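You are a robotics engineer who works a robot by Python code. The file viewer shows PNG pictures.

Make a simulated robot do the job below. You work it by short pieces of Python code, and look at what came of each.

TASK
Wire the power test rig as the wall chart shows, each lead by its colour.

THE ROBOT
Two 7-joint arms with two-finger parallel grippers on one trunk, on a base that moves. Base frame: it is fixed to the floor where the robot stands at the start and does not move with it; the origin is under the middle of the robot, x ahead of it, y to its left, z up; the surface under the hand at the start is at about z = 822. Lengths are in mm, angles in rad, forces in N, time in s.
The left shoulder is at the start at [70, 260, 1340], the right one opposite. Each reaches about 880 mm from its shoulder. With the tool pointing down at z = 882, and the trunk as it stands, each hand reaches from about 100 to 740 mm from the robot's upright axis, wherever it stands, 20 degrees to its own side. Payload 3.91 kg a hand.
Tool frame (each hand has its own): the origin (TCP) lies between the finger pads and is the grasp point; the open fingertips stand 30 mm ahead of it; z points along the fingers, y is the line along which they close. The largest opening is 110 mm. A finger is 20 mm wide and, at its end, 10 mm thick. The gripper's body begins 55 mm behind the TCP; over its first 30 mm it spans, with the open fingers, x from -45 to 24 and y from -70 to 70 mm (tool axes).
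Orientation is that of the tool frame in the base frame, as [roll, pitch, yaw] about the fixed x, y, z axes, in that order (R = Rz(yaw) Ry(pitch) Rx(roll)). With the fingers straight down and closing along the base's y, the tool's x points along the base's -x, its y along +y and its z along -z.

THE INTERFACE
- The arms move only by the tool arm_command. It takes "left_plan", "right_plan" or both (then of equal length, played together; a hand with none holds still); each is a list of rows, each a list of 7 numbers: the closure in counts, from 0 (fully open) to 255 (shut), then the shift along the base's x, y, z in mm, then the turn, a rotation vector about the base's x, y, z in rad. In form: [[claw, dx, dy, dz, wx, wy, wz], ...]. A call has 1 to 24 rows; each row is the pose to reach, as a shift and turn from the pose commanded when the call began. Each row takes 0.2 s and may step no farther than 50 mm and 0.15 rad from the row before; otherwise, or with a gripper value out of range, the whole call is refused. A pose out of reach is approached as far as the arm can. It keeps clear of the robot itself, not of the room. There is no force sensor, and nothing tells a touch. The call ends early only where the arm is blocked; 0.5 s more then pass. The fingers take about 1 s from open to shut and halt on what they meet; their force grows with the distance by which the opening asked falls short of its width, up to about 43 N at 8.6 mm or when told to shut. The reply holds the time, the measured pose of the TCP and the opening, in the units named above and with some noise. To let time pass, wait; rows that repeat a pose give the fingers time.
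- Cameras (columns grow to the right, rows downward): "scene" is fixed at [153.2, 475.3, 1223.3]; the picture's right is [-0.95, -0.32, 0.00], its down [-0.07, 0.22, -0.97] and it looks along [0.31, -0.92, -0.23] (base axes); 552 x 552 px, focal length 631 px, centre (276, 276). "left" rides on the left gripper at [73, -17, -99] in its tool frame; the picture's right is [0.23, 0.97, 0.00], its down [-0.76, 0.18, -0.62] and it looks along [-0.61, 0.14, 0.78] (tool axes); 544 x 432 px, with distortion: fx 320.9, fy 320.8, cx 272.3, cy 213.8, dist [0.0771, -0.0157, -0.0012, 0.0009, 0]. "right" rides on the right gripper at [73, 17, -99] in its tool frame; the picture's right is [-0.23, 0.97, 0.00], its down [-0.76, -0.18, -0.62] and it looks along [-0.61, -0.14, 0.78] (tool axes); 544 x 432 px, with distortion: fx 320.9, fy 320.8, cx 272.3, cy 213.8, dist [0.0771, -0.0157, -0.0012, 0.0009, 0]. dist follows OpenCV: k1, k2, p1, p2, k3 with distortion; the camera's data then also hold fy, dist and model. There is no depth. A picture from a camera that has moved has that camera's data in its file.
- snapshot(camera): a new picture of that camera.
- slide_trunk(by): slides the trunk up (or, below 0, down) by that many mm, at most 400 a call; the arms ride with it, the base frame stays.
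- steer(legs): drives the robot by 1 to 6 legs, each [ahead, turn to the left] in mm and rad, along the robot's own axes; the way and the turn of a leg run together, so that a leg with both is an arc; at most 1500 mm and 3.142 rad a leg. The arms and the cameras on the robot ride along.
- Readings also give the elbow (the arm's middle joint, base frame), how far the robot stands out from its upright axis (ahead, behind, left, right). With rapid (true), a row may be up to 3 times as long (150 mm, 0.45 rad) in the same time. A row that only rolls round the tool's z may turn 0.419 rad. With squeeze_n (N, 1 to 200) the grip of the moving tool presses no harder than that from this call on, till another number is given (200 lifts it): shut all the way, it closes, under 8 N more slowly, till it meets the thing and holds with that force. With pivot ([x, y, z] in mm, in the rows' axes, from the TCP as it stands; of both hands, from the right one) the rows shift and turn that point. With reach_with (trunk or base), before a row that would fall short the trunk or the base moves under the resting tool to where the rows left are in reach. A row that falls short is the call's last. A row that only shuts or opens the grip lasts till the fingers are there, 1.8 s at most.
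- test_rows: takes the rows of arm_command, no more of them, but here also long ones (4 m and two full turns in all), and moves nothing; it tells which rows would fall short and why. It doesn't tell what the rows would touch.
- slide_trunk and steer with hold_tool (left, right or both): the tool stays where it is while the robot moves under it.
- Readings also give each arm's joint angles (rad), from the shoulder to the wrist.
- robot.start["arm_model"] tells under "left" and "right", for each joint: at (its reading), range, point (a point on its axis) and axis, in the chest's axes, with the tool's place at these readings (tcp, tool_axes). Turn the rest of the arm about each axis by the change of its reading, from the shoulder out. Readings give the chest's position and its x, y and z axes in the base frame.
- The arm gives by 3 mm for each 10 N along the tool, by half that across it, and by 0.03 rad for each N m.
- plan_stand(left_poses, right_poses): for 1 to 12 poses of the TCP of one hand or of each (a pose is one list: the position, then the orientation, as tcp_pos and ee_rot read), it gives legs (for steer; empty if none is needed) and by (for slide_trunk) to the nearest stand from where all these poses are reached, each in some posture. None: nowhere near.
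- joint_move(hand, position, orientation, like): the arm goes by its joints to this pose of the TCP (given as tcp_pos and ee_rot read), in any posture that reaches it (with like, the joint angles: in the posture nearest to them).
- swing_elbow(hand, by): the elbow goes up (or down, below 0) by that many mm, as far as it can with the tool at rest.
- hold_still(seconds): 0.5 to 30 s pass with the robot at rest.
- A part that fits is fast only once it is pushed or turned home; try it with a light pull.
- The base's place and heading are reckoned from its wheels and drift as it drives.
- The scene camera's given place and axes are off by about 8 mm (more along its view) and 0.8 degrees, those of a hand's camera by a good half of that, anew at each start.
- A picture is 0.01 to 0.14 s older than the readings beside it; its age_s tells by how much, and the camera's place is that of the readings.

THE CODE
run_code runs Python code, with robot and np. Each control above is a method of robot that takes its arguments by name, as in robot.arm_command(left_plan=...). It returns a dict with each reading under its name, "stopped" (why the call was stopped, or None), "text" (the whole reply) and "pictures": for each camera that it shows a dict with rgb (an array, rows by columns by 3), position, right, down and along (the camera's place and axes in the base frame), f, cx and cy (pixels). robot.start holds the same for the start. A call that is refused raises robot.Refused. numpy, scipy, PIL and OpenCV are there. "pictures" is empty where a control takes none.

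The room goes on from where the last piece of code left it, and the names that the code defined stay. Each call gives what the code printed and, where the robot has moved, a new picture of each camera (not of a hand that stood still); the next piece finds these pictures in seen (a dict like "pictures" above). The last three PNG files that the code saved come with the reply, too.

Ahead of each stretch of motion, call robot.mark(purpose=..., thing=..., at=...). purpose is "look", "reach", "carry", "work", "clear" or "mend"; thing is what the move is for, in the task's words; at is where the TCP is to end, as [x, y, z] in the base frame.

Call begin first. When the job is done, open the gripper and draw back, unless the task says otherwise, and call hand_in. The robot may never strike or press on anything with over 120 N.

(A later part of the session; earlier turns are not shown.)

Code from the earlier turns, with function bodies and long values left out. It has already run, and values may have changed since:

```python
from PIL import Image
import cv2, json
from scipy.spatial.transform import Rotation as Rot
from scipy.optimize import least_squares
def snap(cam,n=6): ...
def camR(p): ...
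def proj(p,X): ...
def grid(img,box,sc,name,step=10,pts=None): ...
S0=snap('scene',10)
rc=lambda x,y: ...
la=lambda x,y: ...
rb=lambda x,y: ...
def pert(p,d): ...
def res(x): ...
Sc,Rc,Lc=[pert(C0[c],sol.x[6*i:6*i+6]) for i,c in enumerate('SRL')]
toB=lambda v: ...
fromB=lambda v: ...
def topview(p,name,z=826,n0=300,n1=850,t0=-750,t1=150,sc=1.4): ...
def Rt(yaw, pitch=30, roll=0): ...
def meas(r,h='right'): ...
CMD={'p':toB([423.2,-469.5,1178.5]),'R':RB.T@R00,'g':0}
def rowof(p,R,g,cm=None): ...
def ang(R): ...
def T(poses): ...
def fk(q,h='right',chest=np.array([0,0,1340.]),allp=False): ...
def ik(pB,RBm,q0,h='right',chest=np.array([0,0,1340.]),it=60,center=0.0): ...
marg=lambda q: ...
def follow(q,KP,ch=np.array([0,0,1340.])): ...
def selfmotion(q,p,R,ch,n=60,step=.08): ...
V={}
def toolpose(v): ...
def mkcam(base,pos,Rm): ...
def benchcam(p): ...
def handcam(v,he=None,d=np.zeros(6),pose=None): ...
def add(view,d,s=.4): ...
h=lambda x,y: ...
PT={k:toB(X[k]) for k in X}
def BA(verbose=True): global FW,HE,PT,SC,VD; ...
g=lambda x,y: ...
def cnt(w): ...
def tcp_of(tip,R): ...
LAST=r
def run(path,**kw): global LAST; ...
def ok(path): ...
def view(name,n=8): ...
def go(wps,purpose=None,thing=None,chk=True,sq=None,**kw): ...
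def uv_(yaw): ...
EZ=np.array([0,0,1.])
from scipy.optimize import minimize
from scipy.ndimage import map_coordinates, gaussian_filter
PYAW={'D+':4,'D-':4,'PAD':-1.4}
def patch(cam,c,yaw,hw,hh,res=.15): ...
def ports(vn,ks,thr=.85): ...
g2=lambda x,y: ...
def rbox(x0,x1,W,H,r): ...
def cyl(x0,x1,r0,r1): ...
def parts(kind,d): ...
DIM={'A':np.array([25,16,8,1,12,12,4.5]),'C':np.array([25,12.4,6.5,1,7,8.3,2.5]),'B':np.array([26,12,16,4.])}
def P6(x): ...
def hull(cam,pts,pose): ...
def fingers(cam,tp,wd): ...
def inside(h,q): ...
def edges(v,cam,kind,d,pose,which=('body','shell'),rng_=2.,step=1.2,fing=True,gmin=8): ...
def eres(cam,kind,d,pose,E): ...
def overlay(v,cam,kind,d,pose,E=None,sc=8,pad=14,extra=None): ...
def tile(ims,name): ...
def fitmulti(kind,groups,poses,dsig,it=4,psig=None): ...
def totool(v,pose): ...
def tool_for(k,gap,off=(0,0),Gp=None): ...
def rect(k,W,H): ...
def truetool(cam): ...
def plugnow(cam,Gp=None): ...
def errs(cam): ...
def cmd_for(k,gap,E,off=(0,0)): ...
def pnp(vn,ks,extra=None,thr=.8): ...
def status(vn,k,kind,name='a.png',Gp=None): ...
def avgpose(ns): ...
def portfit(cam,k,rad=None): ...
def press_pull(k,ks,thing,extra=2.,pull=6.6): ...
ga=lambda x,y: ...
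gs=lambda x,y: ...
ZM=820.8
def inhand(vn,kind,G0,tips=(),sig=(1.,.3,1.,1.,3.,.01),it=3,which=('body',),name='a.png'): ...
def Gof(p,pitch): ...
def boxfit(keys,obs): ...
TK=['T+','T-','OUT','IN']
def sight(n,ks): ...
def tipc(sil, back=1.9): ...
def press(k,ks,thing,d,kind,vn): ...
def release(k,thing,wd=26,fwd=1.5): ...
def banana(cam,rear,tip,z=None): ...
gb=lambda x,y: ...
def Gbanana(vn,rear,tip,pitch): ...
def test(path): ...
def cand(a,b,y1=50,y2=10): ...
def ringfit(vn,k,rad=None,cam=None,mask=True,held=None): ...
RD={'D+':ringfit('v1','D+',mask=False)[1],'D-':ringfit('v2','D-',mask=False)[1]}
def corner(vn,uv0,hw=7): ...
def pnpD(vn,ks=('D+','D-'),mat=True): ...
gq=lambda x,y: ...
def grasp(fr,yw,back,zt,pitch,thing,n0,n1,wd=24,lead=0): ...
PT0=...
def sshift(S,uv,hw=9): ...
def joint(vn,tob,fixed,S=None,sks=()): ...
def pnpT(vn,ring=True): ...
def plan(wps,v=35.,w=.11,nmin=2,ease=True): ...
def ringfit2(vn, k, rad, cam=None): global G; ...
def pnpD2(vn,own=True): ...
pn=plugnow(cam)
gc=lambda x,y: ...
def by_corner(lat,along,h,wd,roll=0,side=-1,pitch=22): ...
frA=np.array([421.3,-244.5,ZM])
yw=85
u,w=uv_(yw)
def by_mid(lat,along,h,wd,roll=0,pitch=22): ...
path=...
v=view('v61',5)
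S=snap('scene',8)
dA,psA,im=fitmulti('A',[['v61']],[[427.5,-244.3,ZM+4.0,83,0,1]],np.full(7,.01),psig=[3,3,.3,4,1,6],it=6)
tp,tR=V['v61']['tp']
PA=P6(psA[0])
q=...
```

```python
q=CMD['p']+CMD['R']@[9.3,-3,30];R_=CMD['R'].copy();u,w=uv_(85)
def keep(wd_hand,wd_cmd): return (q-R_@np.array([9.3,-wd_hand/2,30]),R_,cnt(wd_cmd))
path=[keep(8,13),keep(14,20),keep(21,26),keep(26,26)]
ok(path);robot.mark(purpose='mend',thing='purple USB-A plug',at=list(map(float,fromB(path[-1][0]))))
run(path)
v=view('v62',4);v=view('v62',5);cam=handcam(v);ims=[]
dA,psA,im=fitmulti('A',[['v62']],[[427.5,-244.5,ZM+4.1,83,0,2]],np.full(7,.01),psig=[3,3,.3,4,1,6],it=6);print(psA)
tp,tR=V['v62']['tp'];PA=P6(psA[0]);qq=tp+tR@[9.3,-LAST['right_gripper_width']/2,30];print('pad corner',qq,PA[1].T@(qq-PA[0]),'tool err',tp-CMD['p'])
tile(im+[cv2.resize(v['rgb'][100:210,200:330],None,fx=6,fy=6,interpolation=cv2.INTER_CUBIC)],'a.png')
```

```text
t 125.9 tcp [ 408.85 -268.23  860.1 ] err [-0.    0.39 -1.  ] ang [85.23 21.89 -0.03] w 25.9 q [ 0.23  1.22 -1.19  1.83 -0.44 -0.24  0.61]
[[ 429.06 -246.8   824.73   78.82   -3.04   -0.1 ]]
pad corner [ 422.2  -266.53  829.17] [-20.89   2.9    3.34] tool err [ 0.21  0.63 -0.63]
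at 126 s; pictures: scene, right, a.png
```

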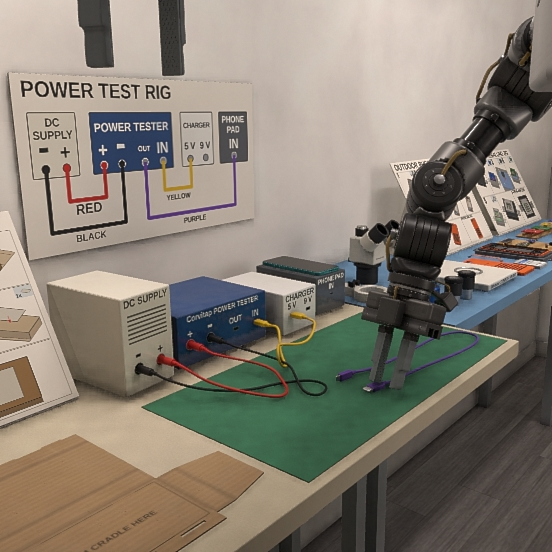

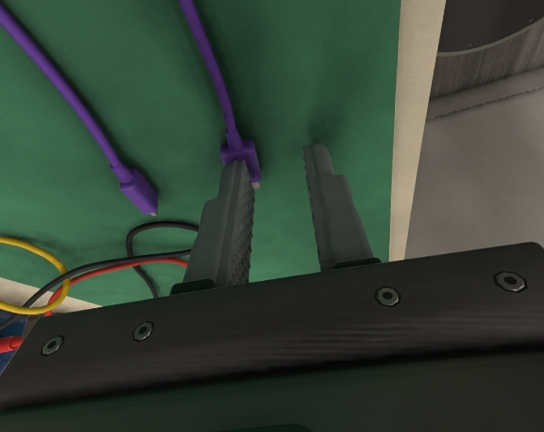

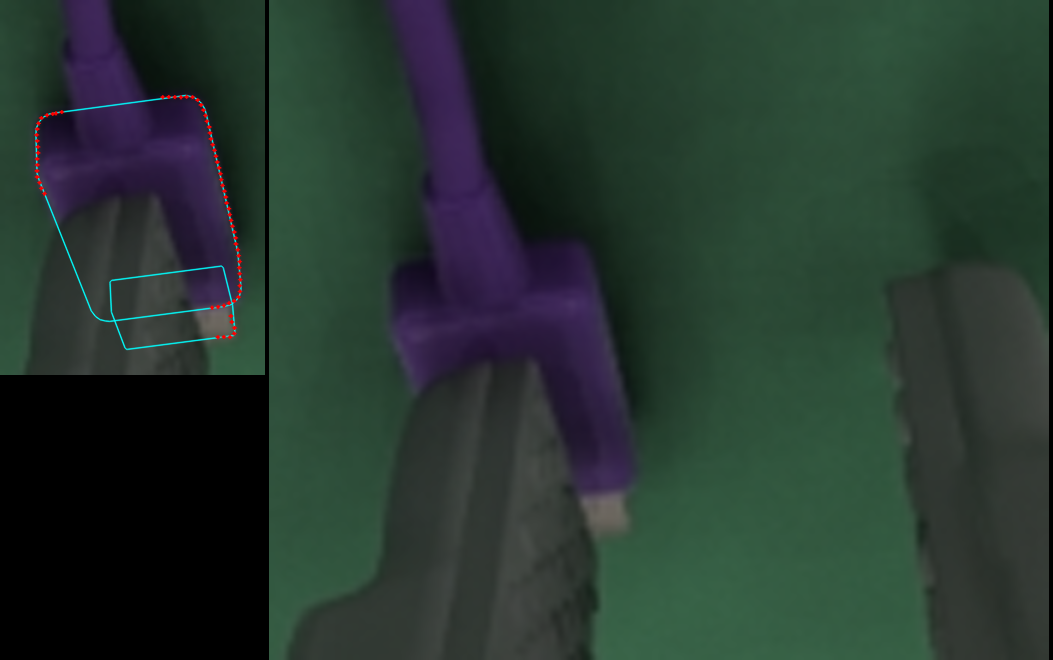

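```python
import inspect
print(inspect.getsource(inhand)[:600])
r=robot.snapshot(camera='right');s=robot.snapshot(camera='scene')
im=r['pictures']['right']['rgb'];Image.fromarray(cv2.resize(im,None,fx=2,fy=2,interpolation=cv2.INTER_CUBIC)).save('r.png')
Image.fromarray(cv2.resize(s['pictures']['scene']['rgb'],None,fx=2,fy=2,interpolation=cv2.INTER_CUBIC)).save('s.png')
print(r['text'][:1500])
```

```text
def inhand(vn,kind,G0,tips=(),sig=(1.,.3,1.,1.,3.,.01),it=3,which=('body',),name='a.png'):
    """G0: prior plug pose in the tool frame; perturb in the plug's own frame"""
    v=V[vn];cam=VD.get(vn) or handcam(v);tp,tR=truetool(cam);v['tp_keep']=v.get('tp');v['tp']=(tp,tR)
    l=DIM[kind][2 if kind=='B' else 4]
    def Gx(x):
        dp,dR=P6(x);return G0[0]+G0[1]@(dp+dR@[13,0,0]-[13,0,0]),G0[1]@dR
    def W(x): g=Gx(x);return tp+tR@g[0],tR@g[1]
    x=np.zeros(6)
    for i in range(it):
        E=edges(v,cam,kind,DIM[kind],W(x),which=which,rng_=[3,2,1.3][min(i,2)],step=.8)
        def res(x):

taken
at 126 s; pictures: r.png, s.png
```

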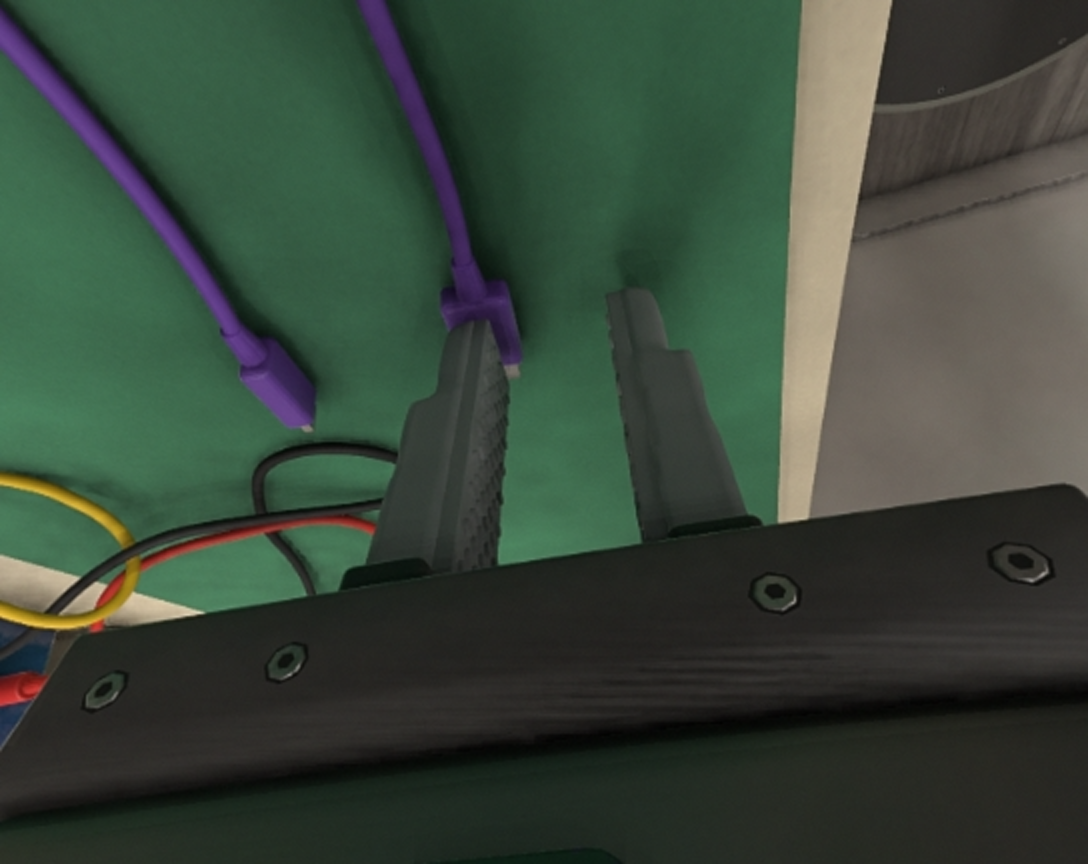

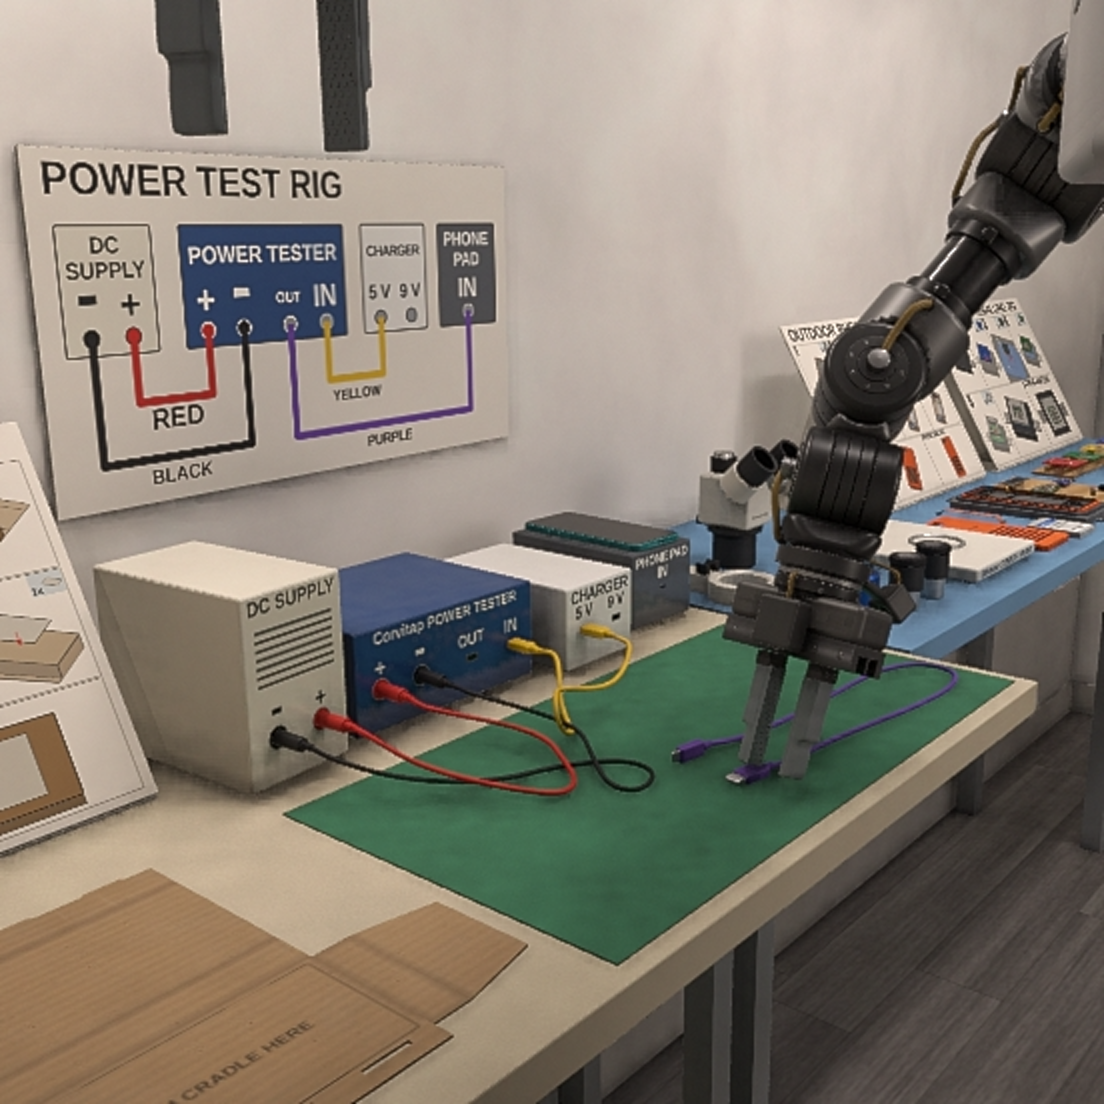

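```python
frA=np.array([429.1,-246.8,ZM]);yw=82.;u,w=uv_(yw)
R=CMD['R'];c=CMD['p']+R@np.array([9.3,-13,30]);d=c-frA;print('now lat,along,h',d@w,d@u,d[2],ang(R))
yw=83.;r1=by_corner(-12.4,-22.3,14.2,26,4.5)
yw=81.5;r2=by_corner(-13.0,-22.8,1.8,26,9)
path=[r1,r2,(r2[0],r2[1],255)]
print([np.round(rowof(*x),3) for x in path]);print(test(path))
```

```text
now lat,along,h 4.170330309088763 -21.135791079504802 9.0 [85. 22.  0.]
[array([194.73,  16.23,  -9.82,   6.12,   0.04,   0.07,  -0.04]), array([194.73,  18.81, -11.54,  -5.55,   0.07,   0.14,  -0.06]), array([255.  ,  18.81, -11.54,  -5.55,   0.07,   0.14,  -0.06])]
(3, 'every row is in reach')
at 126 s; pictures: scene
```

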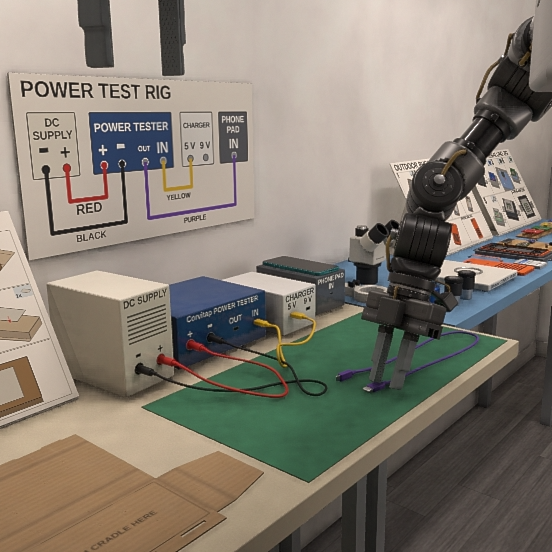

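```python
yw=83.;u,w=uv_(82);r1=by_corner(-12.0,-22.3,14.2,26,4.5)
yw=81.;r2=by_corner(-12.4,-22.8,1.8,26,9)
robot.mark(purpose='mend',thing='purple lead, USB-A plug',at=list(map(float,fromB(r2[0]))))
run([r1,r2,(r2[0],r2[1],255)])
v=view('v63',8)
Image.fromarray(cv2.resize(v['rgb'][100:260,200:360],None,fx=6,fy=6,interpolation=cv2.INTER_CUBIC)).save('a.png')
```

```text
t 127.3 tcp [ 427.91 -272.33  855.  ] err [-2.04  0.12 -0.55] ang [81.09 22.06  9.02] w 14.8 q [ 0.35  1.18 -1.21  1.68 -0.62 -0.06  0.74]
at 127 s; pictures: scene, right, a.png
```

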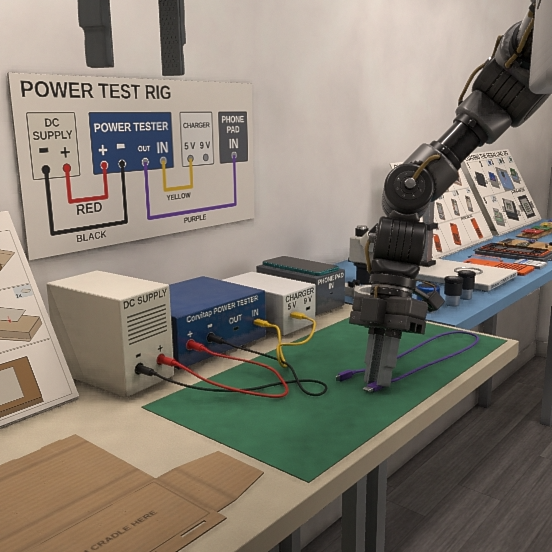

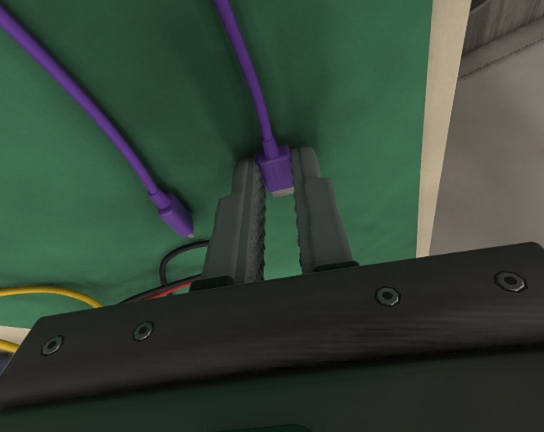

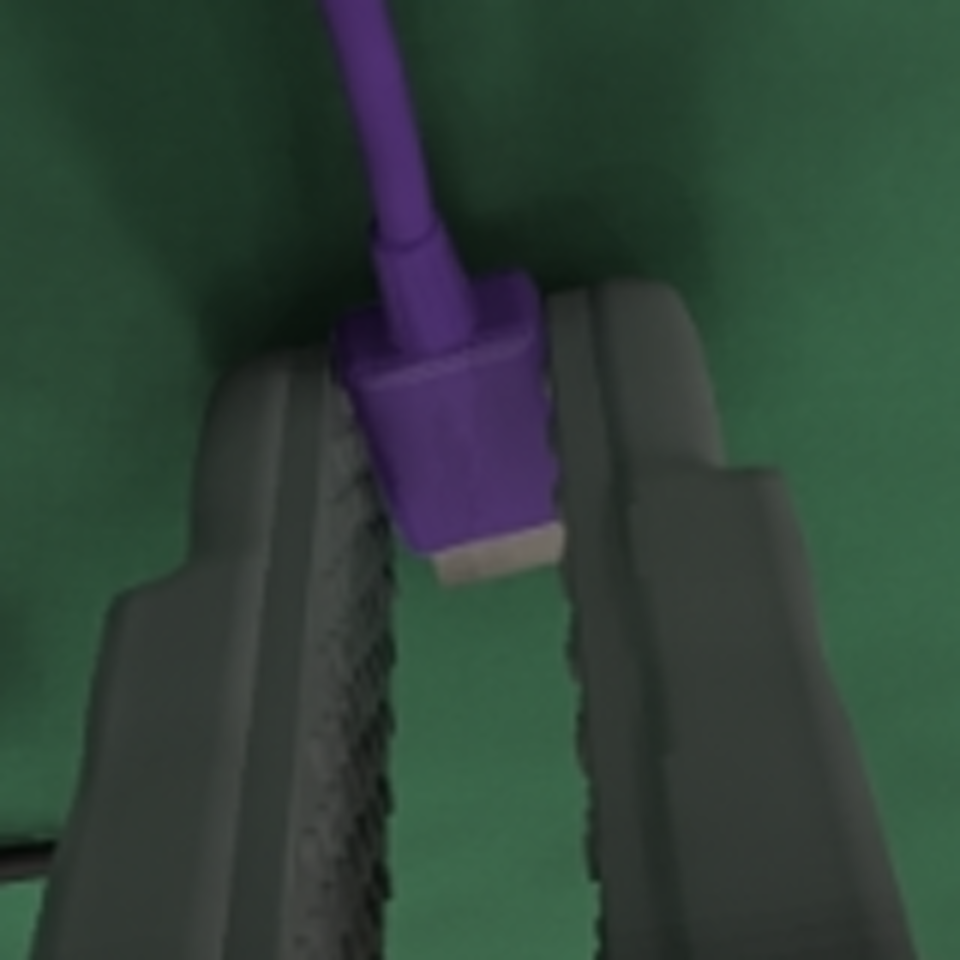

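```python
v=view('v63',16)
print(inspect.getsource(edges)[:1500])
GA=Gof([-12.97,0.21,35.12],22)
G1=inhand('v63','A',GA,sig=(3.,.5,2.,4.,5.,2.),it=4,which=('body','shell'),name='a.png')
print(Rot.from_matrix(GA[1].T@G1[1]).as_euler('ZYX',degrees=True))
Image.fromarray(np.hstack([cv2.resize(V[n]['rgb'][125:205,245:310],None,fx=10,fy=10,interpolation=cv2.INTER_CUBIC) for n in('v5','v63')])).save('b.png')
```

```text
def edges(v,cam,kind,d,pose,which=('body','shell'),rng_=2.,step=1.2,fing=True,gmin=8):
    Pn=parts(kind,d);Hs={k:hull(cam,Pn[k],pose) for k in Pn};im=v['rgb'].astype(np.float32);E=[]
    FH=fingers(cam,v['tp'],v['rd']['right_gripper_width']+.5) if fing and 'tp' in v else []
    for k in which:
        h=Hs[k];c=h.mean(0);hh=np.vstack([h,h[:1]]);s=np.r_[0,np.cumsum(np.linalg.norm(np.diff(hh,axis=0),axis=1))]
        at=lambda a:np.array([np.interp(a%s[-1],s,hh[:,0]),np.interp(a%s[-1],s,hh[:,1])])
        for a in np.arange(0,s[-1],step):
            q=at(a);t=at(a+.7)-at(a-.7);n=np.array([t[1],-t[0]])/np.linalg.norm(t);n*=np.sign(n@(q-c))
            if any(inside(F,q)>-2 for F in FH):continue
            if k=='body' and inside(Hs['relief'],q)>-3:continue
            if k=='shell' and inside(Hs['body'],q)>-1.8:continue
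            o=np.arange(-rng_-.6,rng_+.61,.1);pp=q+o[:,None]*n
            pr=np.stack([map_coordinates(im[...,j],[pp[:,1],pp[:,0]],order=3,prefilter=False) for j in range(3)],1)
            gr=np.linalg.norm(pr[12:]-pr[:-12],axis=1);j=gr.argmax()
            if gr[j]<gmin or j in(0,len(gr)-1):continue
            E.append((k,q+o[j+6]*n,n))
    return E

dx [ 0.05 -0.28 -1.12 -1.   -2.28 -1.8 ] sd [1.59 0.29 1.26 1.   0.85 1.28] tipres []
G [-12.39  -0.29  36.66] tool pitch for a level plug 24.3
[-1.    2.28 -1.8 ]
at 127 s; pictures: a.png, b.png
```

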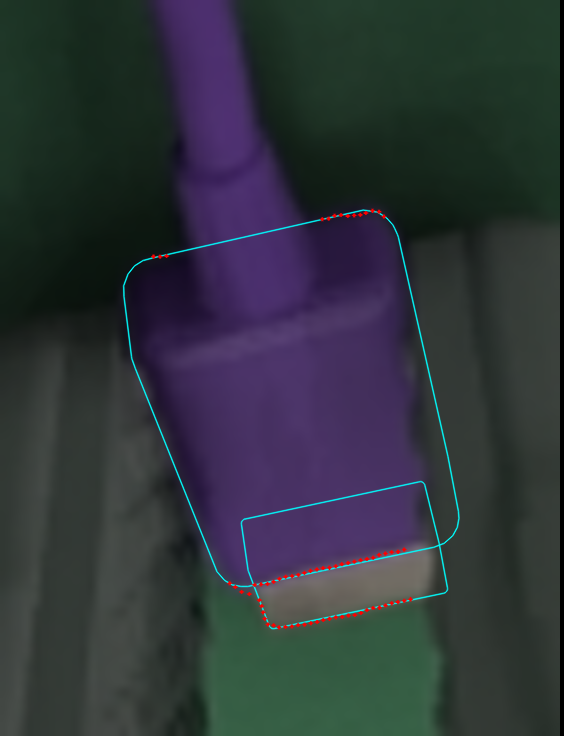

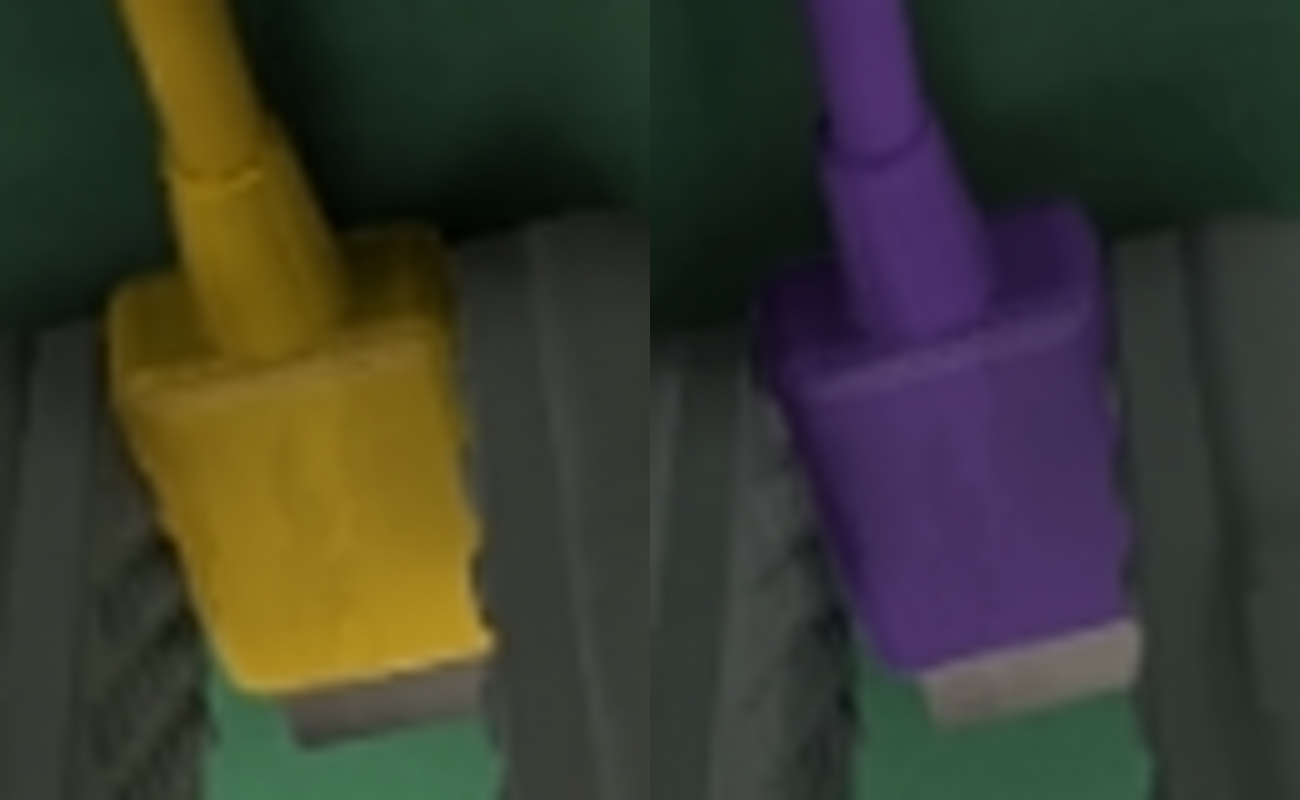

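```python
G5=inhand('v5','A',GA,sig=(3.,.5,2.,4.,5.,2.),it=4,which=('body','shell'),name='a.png')
print(Rot.from_matrix(GA[1].T@G5[1]).as_euler('ZYX',degrees=True))
G1=inhand('v63','A',GA,sig=(3.,.5,2.,4.,5.,6.),it=4,which=('body','shell'),name='a.png')
print(Rot.from_matrix(GA[1].T@G1[1]).as_euler('ZYX',degrees=True))
S=snap('scene',16)
print(TK,{k:PT[k] for k in TK},{k:PT0[k] for k in TK},PYAW)
for k in ['OUT','9V','PAD']:
    print(k,sshift(S,proj(SC,PT0[k]),6), proj(SC,PT0[k]+[1,0,0])-proj(SC,PT0[k]))
Sc=dict(SC);Sc['rgb']=S['rgb']
topview(Sc,'b.png',z=824,n0=350,n1=780,t0=-680,t1=50,sc=1.5)
cam=handcam(V['v63']);pn=plugnow(cam,G1);print(pn[0],Rot.from_matrix(pn[1]).as_euler('ZYX',degrees=True))
tile([overlay(S,SC,'A',DIM['A'],pn,sc=14,pad=14)],'c.png')
```

```text
dx [-0.01 -0.02  0.23  0.02 -0.62 -0.01] sd [1.47 0.35 1.15 1.18 0.84 1.2 ] tipres []
G [-12.99   0.2   35.04] tool pitch for a level plug 22.6
[ 0.02  0.62 -0.01]
dx [ 0.17 -0.27 -1.22 -1.22 -2.24 -2.22] sd [1.6  0.29 1.27 1.03 0.85 1.4 ] tipres []
G [-12.47  -0.34  36.78] tool pitch for a level plug 24.2
[-1.22  2.24 -2.22]
['T+', 'T-', 'OUT', 'IN'] {'T+': array([ 704.9 , -148.77,  858.57]), 'T-': array([ 705.02, -192.93,  858.55]), 'OUT': array([ 705.14, -252.78,  858.55]), 'IN': array([ 705.28, -302.57,  858.65])} {'T+': array([ 701.34, -148.27,  858.57]), 'T-': array([ 701.3 , -192.43,  858.55]), 'OUT': array([ 701.19, -252.28,  858.55]), 'IN': array([ 701.15, -302.07,  858.65])} {'D+': 4.6, 'D-': 4.6, 'PAD': -1.4, '5V': 0.3, '9V': 0.3, 'T+': np.float64(0.1131338822801051), 'T-': np.float64(0.1131338822801051), 'OUT': np.float64(0.1131338822801051), 'IN': np.float64(0.1131338822801051)}
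OUT (array([ 0.78, -2.09]), np.float64(0.764914870262146)) [-0.42 -0.12]
Traceback (most recent call last):
  File "code112", line 9, in <module>
    print(k,sshift(S,proj(SC,PT0[k]),6), proj(SC,PT0[k]+[1,0,0])-proj(SC,PT0[k]))
                             ~~~^^^
KeyError: '9V'
at 127 s; pictures: a.png
```

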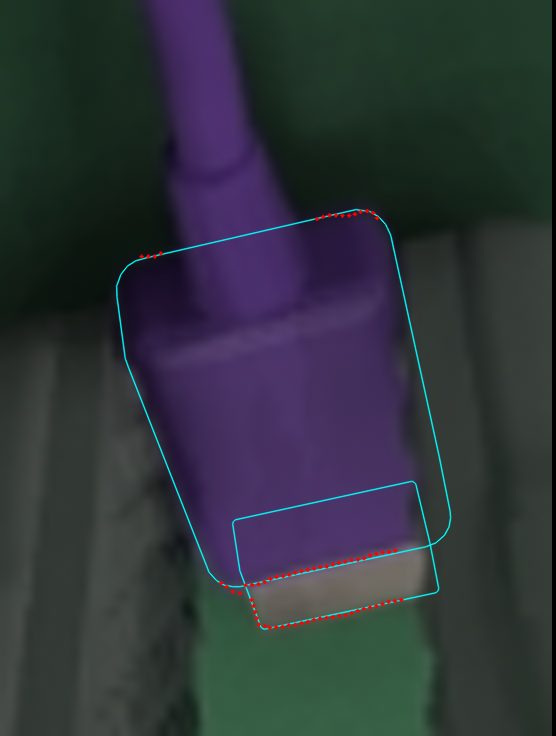

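```python
Sc=dict(SC);Sc['rgb']=S['rgb']
topview(Sc,'b.png',z=824,n0=350,n1=780,t0=-680,t1=50,sc=1.5)
cam=handcam(V['v63']);pn=plugnow(cam,G1);print(pn[0],Rot.from_matrix(pn[1]).as_euler('ZYX',degrees=True))
tile([overlay(S,SC,'A',DIM['A'],pn,sc=14,pad=14)],'c.png')
def sshift2(S,uv,hx,hy):
    x,y=np.round(uv).astype(int);A=S0['rgb'].astype(np.float32).mean(2);B=S['rgb'].astype(np.float32).mean(2)
    yy,xx=np.mgrid[y-hy:y+hy+1,x-hx:x+hx+1];a=A[yy,xx];a=a-gaussian_filter(a,3);a/=np.linalg.norm(a)
    def c(d):
        b=map_coordinates(B,[yy+d[1],xx+d[0]],order=3);b=b-gaussian_filter(b,3);return -(a*b).sum()/np.linalg.norm(b)
    d0=np.array(min([(i,j) for i in np.arange(-5,1.1,.5) for j in np.arange(-2,1.1,.5)],key=c))
    s=minimize(c,d0,method='Nelder-Mead',options=dict(initial_simplex=[d0,d0+[.3,0],d0+[0,.3]],xatol=.01));return s.x,-s.fun
LAB=[]
for t,z,hx,hy in [(-160,897,9,6),(-200,897,9,6),(-250,897,9,6),(-300,897,9,6),(-148,876,5,4),(-252,876,9,5),(-302,876,6,4),(-252.3,858.5,7,4)]:
    P=np.array([701.2,t,z]);uv=proj(SC,P);d,q=sshift2(S,uv,hx,hy);J=np.c_[proj(SC,P+[1,0,0])-uv,proj(SC,P+[0,1,0])-uv]
    print(t,z,uv,d,round(q,2),np.linalg.solve(J,d));LAB.append((P,uv+d,q))
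grid(S['rgb'],(165,265,330,375),7,'a.png',pts=[l[1] for l in LAB])
```

```text
[ 428.44 -246.69  826.42] [80.2   2.38  6.77]
-160 897 [199.01 320.61] [-4.5  -0.95] 0.87 [9.42 1.12]
-200 897 [216.76 314.69] [-4.04 -0.87] 0.93 [8.77 0.77]
-250 897 [237.59 307.74] [-3.46 -0.65] 0.76 [7.36 0.91]
-300 897 [257.05 301.25] [-3.39 -0.31] 0.78 [6.09 2.26]
-148 876 [194.07 334.87] [-4.49 -1.06] 0.95 [9.53 1.01]
-252 876 [238.73 319.09] [-3.59 -0.62] 0.76 [7.31 1.33]
-302 876 [258.04 312.27] [-3.15 -0.37] 0.92 [5.94 1.82]
-252.3 858.5 [239.13 328.65] [-3.45 -0.71] 0.88 [7.37 0.94]
at 127 s; pictures: b.png, c.png, a.png
```

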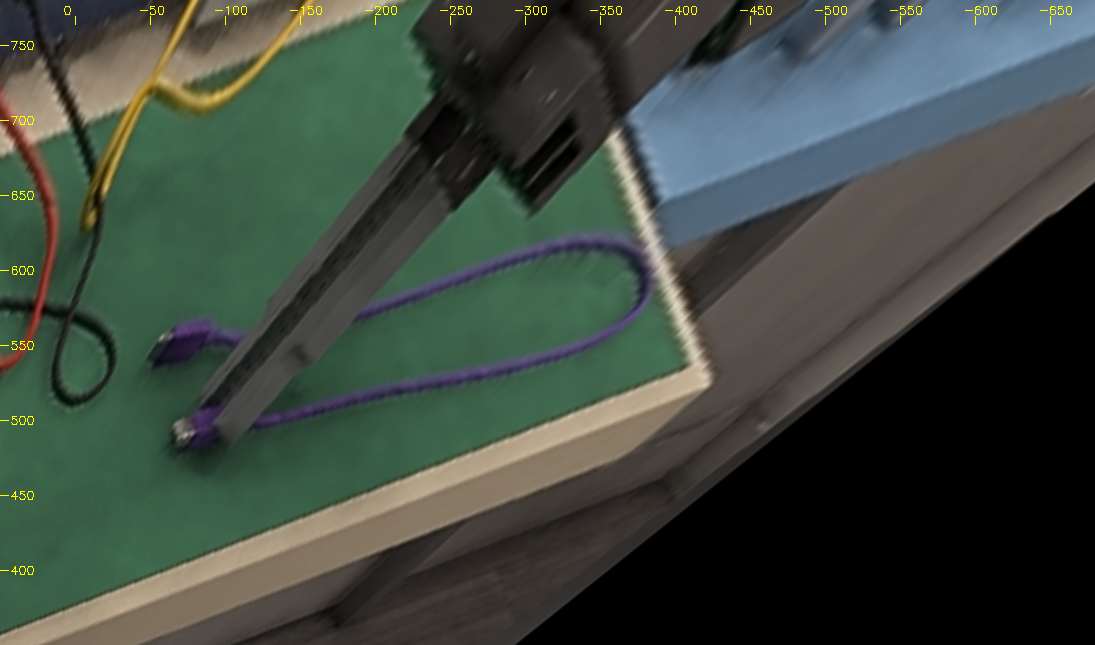

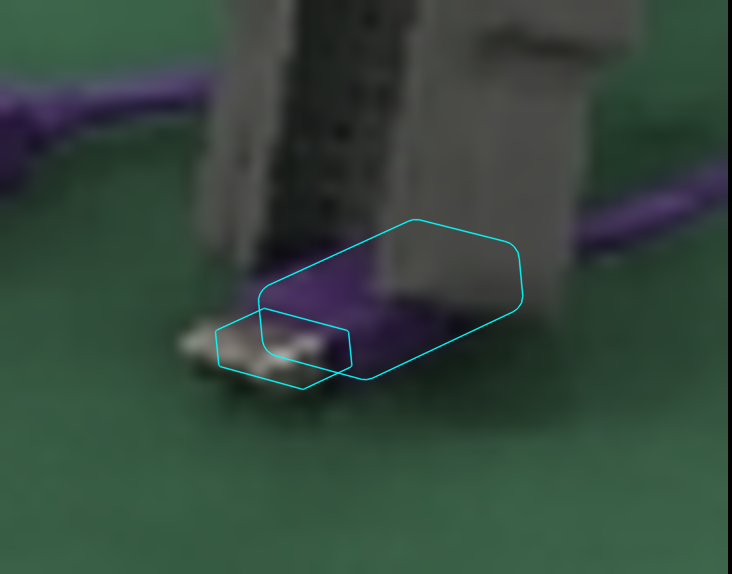

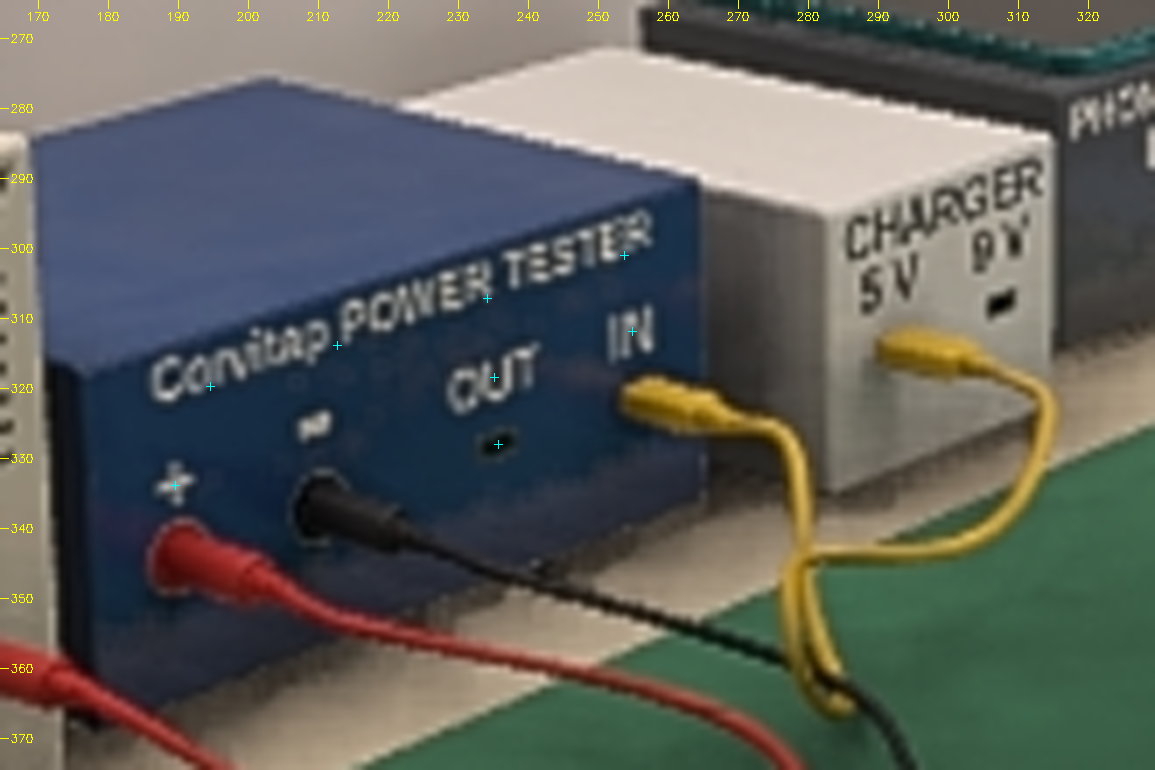

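```python
c=np.mean([PT0[k] for k in TK],0)
def mvT(x,P): return c+Rot.from_euler('z',x[2],degrees=True).apply(P-c)+[x[0],x[1],0]
P0s=[l[0] for l in LAB]
s=least_squares(lambda x:np.r_[np.concatenate([(proj(SC,mvT(x,l[0]))-l[1])/.15 for l in LAB]),(x[1]-0)/1.],[7,0,-1]);print(s.x,s.cost)
XT=s.x.copy()
for k in TK: PT[k]=mvT(s.x,PT0[k]);PYAW[k]=-.1+s.x[2]
print(PT['OUT'],PYAW['OUT'])
G=(np.array([-12.6,-0.1,36.5]),GA[1]@Rot.from_euler('ZYX',[-.5,1.5,-1.8],degrees=True).as_matrix())
pT,RT=tool_for('OUT',21);print(pT,ang(RT))
wps=[(np.array([436,-271,885.]),Rt(76,22,7),0),(np.array([500,-266,932.]),Rt(52,22,4),0),(np.array([600,-256,935.]),Rt(18,23,2),0),(pT+[-5,0,17],RT,0),(pT,RT,0)]
path=plan(wps);print(test(path),len(path))
```

```text
[ 8.01  1.16 -1.1 ] 4.250110889307339
[ 708.65 -251.11  858.55] -1.203377231582181
[ 661.53 -251.14  886.98] [-0.7  23.52  1.79]
(14, 'every row is in reach') 14
at 127 s; pictures: scene
```

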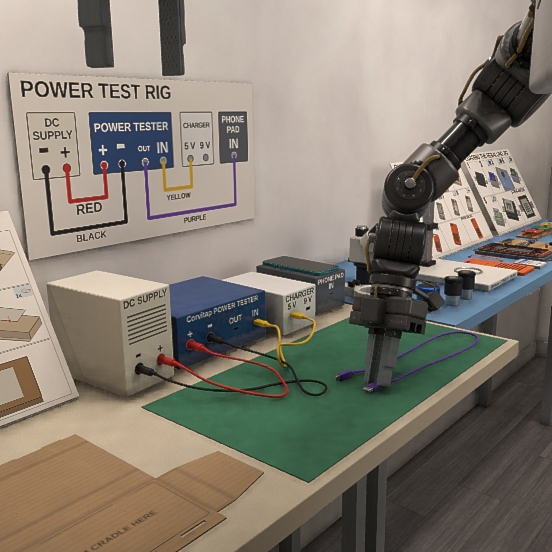

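```python
go(wps,'carry','purple lead, USB-A plug to tester OUT')
v=view('v64',12)
cam=handcam(v)
print(portfit(cam,'OUT'))
grid(v['rgb'],(130,100,420,290),4,'a.png',pts=[proj(cam,PT[k]) for k in TK])
```

```text
t 130.7 tcp [ 662.38 -251.19  887.3 ] err [ 0.86 -0.05  0.32] ang [-0.38 23.27  1.82] w 14.7 q [ 0.58  0.92 -1.    1.39 -0.73 -0.63  1.92]
(array([286.44, 205.56]), array([-1.46, -0.18]), np.float64(0.4026874005794525))
at 131 s; pictures: scene, right, a.png
```

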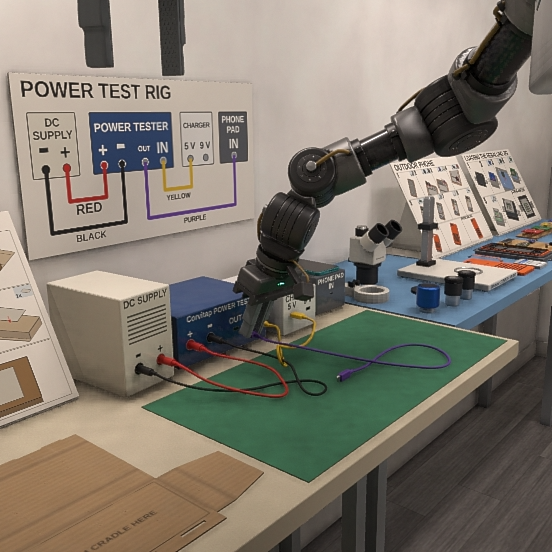

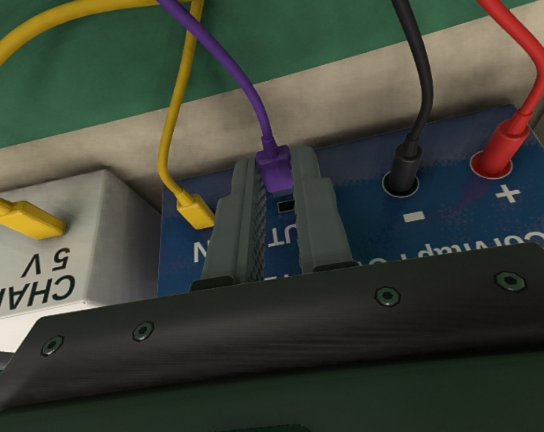

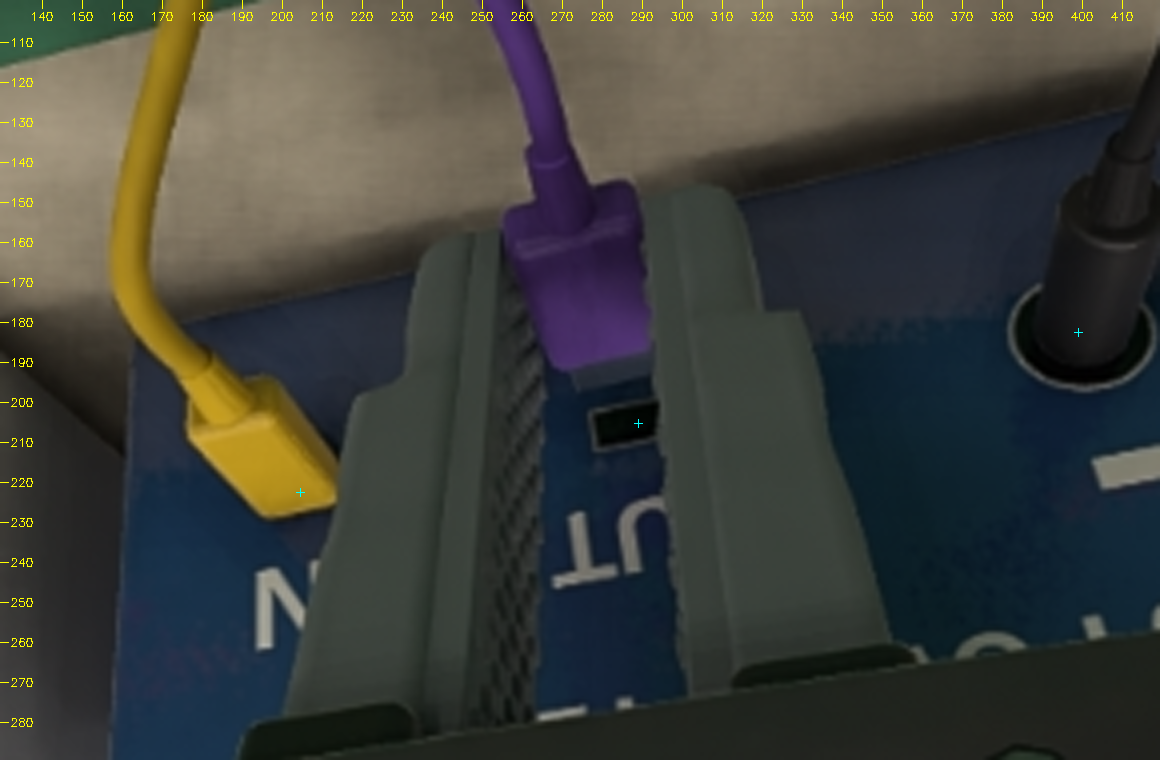

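```python
print(RD)
for n in V:
    try:
        cm=VD.get(n) or handcam(V[n]);uv=proj(cm,PT0['OUT']+[2,0,0]);dd=np.linalg.norm(cm['position']-PT['OUT'])
        if 20<uv[0]<520 and 10<uv[1]<270 and dd<260 and ((PT['OUT']-cm['position'])@camR(cm))[2]>0: print(n,uv.round(),round(dd),n in VD)
    except Exception as e: pass
```

```text
{'D+': np.float64(9.041486868085975), 'D-': np.float64(8.923264417740894), 'T+': np.float64(8.388684395096655)}
v6 [515. 189.] 232 True
v15 [379. 186.] 187 True
v16 [383. 179.] 178 True
v17 [382. 175.] 179 True
v18 [384. 173.] 177 True
v19 [383. 172.] 176 True
v20 [383. 166.] 171 True
pp1 [ 82. 218.] 199 False
pp2 [ 79. 219.] 199 False
v24 [274. 268.] 242 True
v25 [193. 229.] 198 True
v26 [187. 226.] 194 True
v27 [180. 219.] 187 True
v28 [172. 209.] 180 True
v29 [171. 208.] 179 True
v42 [121. 246.] 219 True
v43 [113. 239.] 213 True
v44 [105. 232.] 209 True
v45 [ 90. 222.] 200 True
v64 [285. 201.] 181 False
at 131 s; pictures: none, as the robot has not moved
```

```python
def framefit(vn,k,WH=None,P=None,cam=None,wd=15,W0=(14.4,6.6),mask=None,show=None):
    v=V[vn];cam=cam or VD.get(vn) or handcam(v);u,w=uv_(PYAW[k]);im=v['rgb'].astype(np.float32).mean(2);P=PT[k] if P is None else P
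    FH=fingers(cam,truetool(cam),wd)+(mask or []);x=np.r_[0,0,WH if WH is not None else W0].astype(float)
    for rg in(1.8,1.,.8):
        Q=[]
        for ax,sg in((0,1),(0,-1),(1,1),(1,-1)):
            for s_ in np.arange(-x[3-ax]/2+1,x[3-ax]/2-.99,.4):
                o=np.arange(-rg,rg+.01,.04);p2=np.zeros((len(o),2));p2[:,ax]=sg*(x[2+ax]/2+o);p2[:,1-ax]=s_;p2+=x[:2]
                uv=proj(cam,P+np.outer(p2[:,0],w)+np.outer(p2[:,1],EZ))
                if any(inside(F,uv[len(uv)//2])>-2.5 for F in FH):continue
                pr=map_coordinates(im,[uv[:,1],uv[:,0]],order=3,prefilter=False);j=pr.argmax()
                if 0<j<len(o)-1:Q.append((ax,sg,p2[j,ax],uv[j]))
        f_=lambda y:[q[2]-(y[q[0]]+q[1]*(y[2+q[0]] if WH is None else WH[q[0]])/2) for q in Q]
        s=least_squares(f_,x,loss='soft_l1',f_scale=.1);x=s.x
    print(vn,k,len(Q),x,[ (ax,sg,np.round(np.mean([q[2] for q in Q if q[:2]==(ax,sg)] or [np.nan]),2)) for ax,sg in((0,1),(0,-1),(1,1),(1,-1))])
    return proj(cam,P+x[0]*w+x[1]*EZ),x
for n in['v15','v16','v17','v18','v25','v26']:
    try: framefit(n,'OUT',P=PT0['OUT']+([0,0,0] if n<'v2' else [1.5,0,0]),wd=12)
    except Exception as e: print(n,e)
uvO,x=framefit('v64','OUT',WH=(14.3,6.5))
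a=ringfit2('v64','T+',RD['T+']);b=ringfit2('v64','T-',RD['T+'])
```

```text
v15 OUT 86 [ 0.09 -0.06 14.12  6.54] [(0, 1, np.float64(7.15)), (0, -1, np.float64(-6.97)), (1, 1, np.float64(3.21)), (1, -1, np.float64(-3.33))]
v16 OUT 86 [-0.03 -0.   14.1   6.51] [(0, 1, np.float64(7.02)), (0, -1, np.float64(-7.08)), (1, 1, np.float64(3.26)), (1, -1, np.float64(-3.26))]
v17 OUT 86 [ 0.07 -0.06 14.15  6.54] [(0, 1, np.float64(7.14)), (0, -1, np.float64(-7.01)), (1, 1, np.float64(3.22)), (1, -1, np.float64(-3.32))]
v18 OUT 86 [ 0.    0.03 14.09  6.51] [(0, 1, np.float64(7.05)), (0, -1, np.float64(-7.04)), (1, 1, np.float64(3.28)), (1, -1, np.float64(-3.22))]
v25 OUT 84 [-1.14  0.22 13.92  6.59] [(0, 1, np.float64(5.82)), (0, -1, np.float64(-8.1)), (1, 1, np.float64(3.51)), (1, -1, np.float64(-3.09))]
v26 OUT 84 [-1.15  0.09 13.87  6.61] [(0, 1, np.float64(5.79)), (0, -1, np.float64(-8.09)), (1, 1, np.float64(3.4)), (1, -1, np.float64(-3.22))]
v64 OUT 47 [ 0.59 -0.13 14.3   6.5 ] [(0, 1, np.float64(nan)), (0, -1, np.float64(-6.56)), (1, 1, np.float64(3.19)), (1, -1, np.float64(-3.46))]
T+ 45 [ 0.2  -0.29]
T- 44 [ 0.48 -0.31]
at 131 s; pictures: none, as the robot has not moved
```

```python
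uvO,x=framefit('v64','OUT',WH=(14.1,6.52))
def joint2(vn,tob,sl=LAB):
    v=V[vn]
    def res(x):
        cm=handcam(v,d=x[3:]);r=[x[3:]/[.6,.6,.6,.002,.002,.002]]
        r+=[(proj(cm,mvT(x,PT0[k]))-uv)/.2 for k,uv in tob.items()]+[(proj(SC,mvT(x,l[0]))-l[1])/.25 for l in sl]
        return np.concatenate(r)
    s=least_squares(res,np.r_[XT,np.zeros(6)],x_scale='jac');print('tester',s.x[:3],'cam',s.x[3:6],'cost',round(s.cost,1))
    PT.update({k:mvT(s.x,PT0[k]) for k in TK});PYAW.update({k:-.1+s.x[2] for k in TK});VD[vn]=handcam(v,d=s.x[3:]);return VD[vn]
cam=joint2('v64',{'OUT':uvO,'T+':a,'T-':b})
G2=inhand('v64','A',GA,sig=(3.,.5,2.,4.,5.,6.),it=4,which=('body','shell'),name='c.png')
print(Rot.from_matrix(GA[1].T@G2[1]).as_euler('ZYX',degrees=True))
status('v64','OUT','A')
S=snap('scene',24);pn=plugnow(cam)
o=overlay(S,SC,'A',DIM['A'],pn,sc=14,pad=14,extra=proj(SC,rect('OUT',14.1,6.5)))
al=np.vstack([hull(SC,x,pn) for x in parts('A',DIM['A']).values()]+[proj(SC,rect('OUT',14.1,6.5))]);x0,y0=np.maximum(al.min(0)-14,0).astype(int);x1,y1=(al.max(0)+14).astype(int)
tile([o,cv2.resize(S['rgb'][y0:y1,x0:x1],None,fx=14,fy=14,interpolation=cv2.INTER_CUBIC)],'b.png')
```

```text
v64 OUT 47 [ 0.49 -0.13 14.1   6.52] [(0, 1, np.float64(nan)), (0, -1, np.float64(-6.56)), (1, 1, np.float64(3.19)), (1, -1, np.float64(-3.46))]
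tester [ 7.97  1.26 -1.15] cam [-0.34 -0.42  0.35] cost 3.1
dx [-0.42 -0.21 -0.73 -0.52 -2.12 -3.15] sd [1.43 0.25 1.14 0.78 0.83 1.24] tipres []
G [-12.12  -0.12  36.08] tool pitch for a level plug 24.1
[-0.52  2.12 -3.15]
tool err [ 0.74 -1.05 -0.82] tip-port [-12.55  -0.97  -0.95] gap 20.29 plug ypr [ 0.34 -0.22 -0.01]
at 131 s; pictures: c.png, a.png, b.png
```

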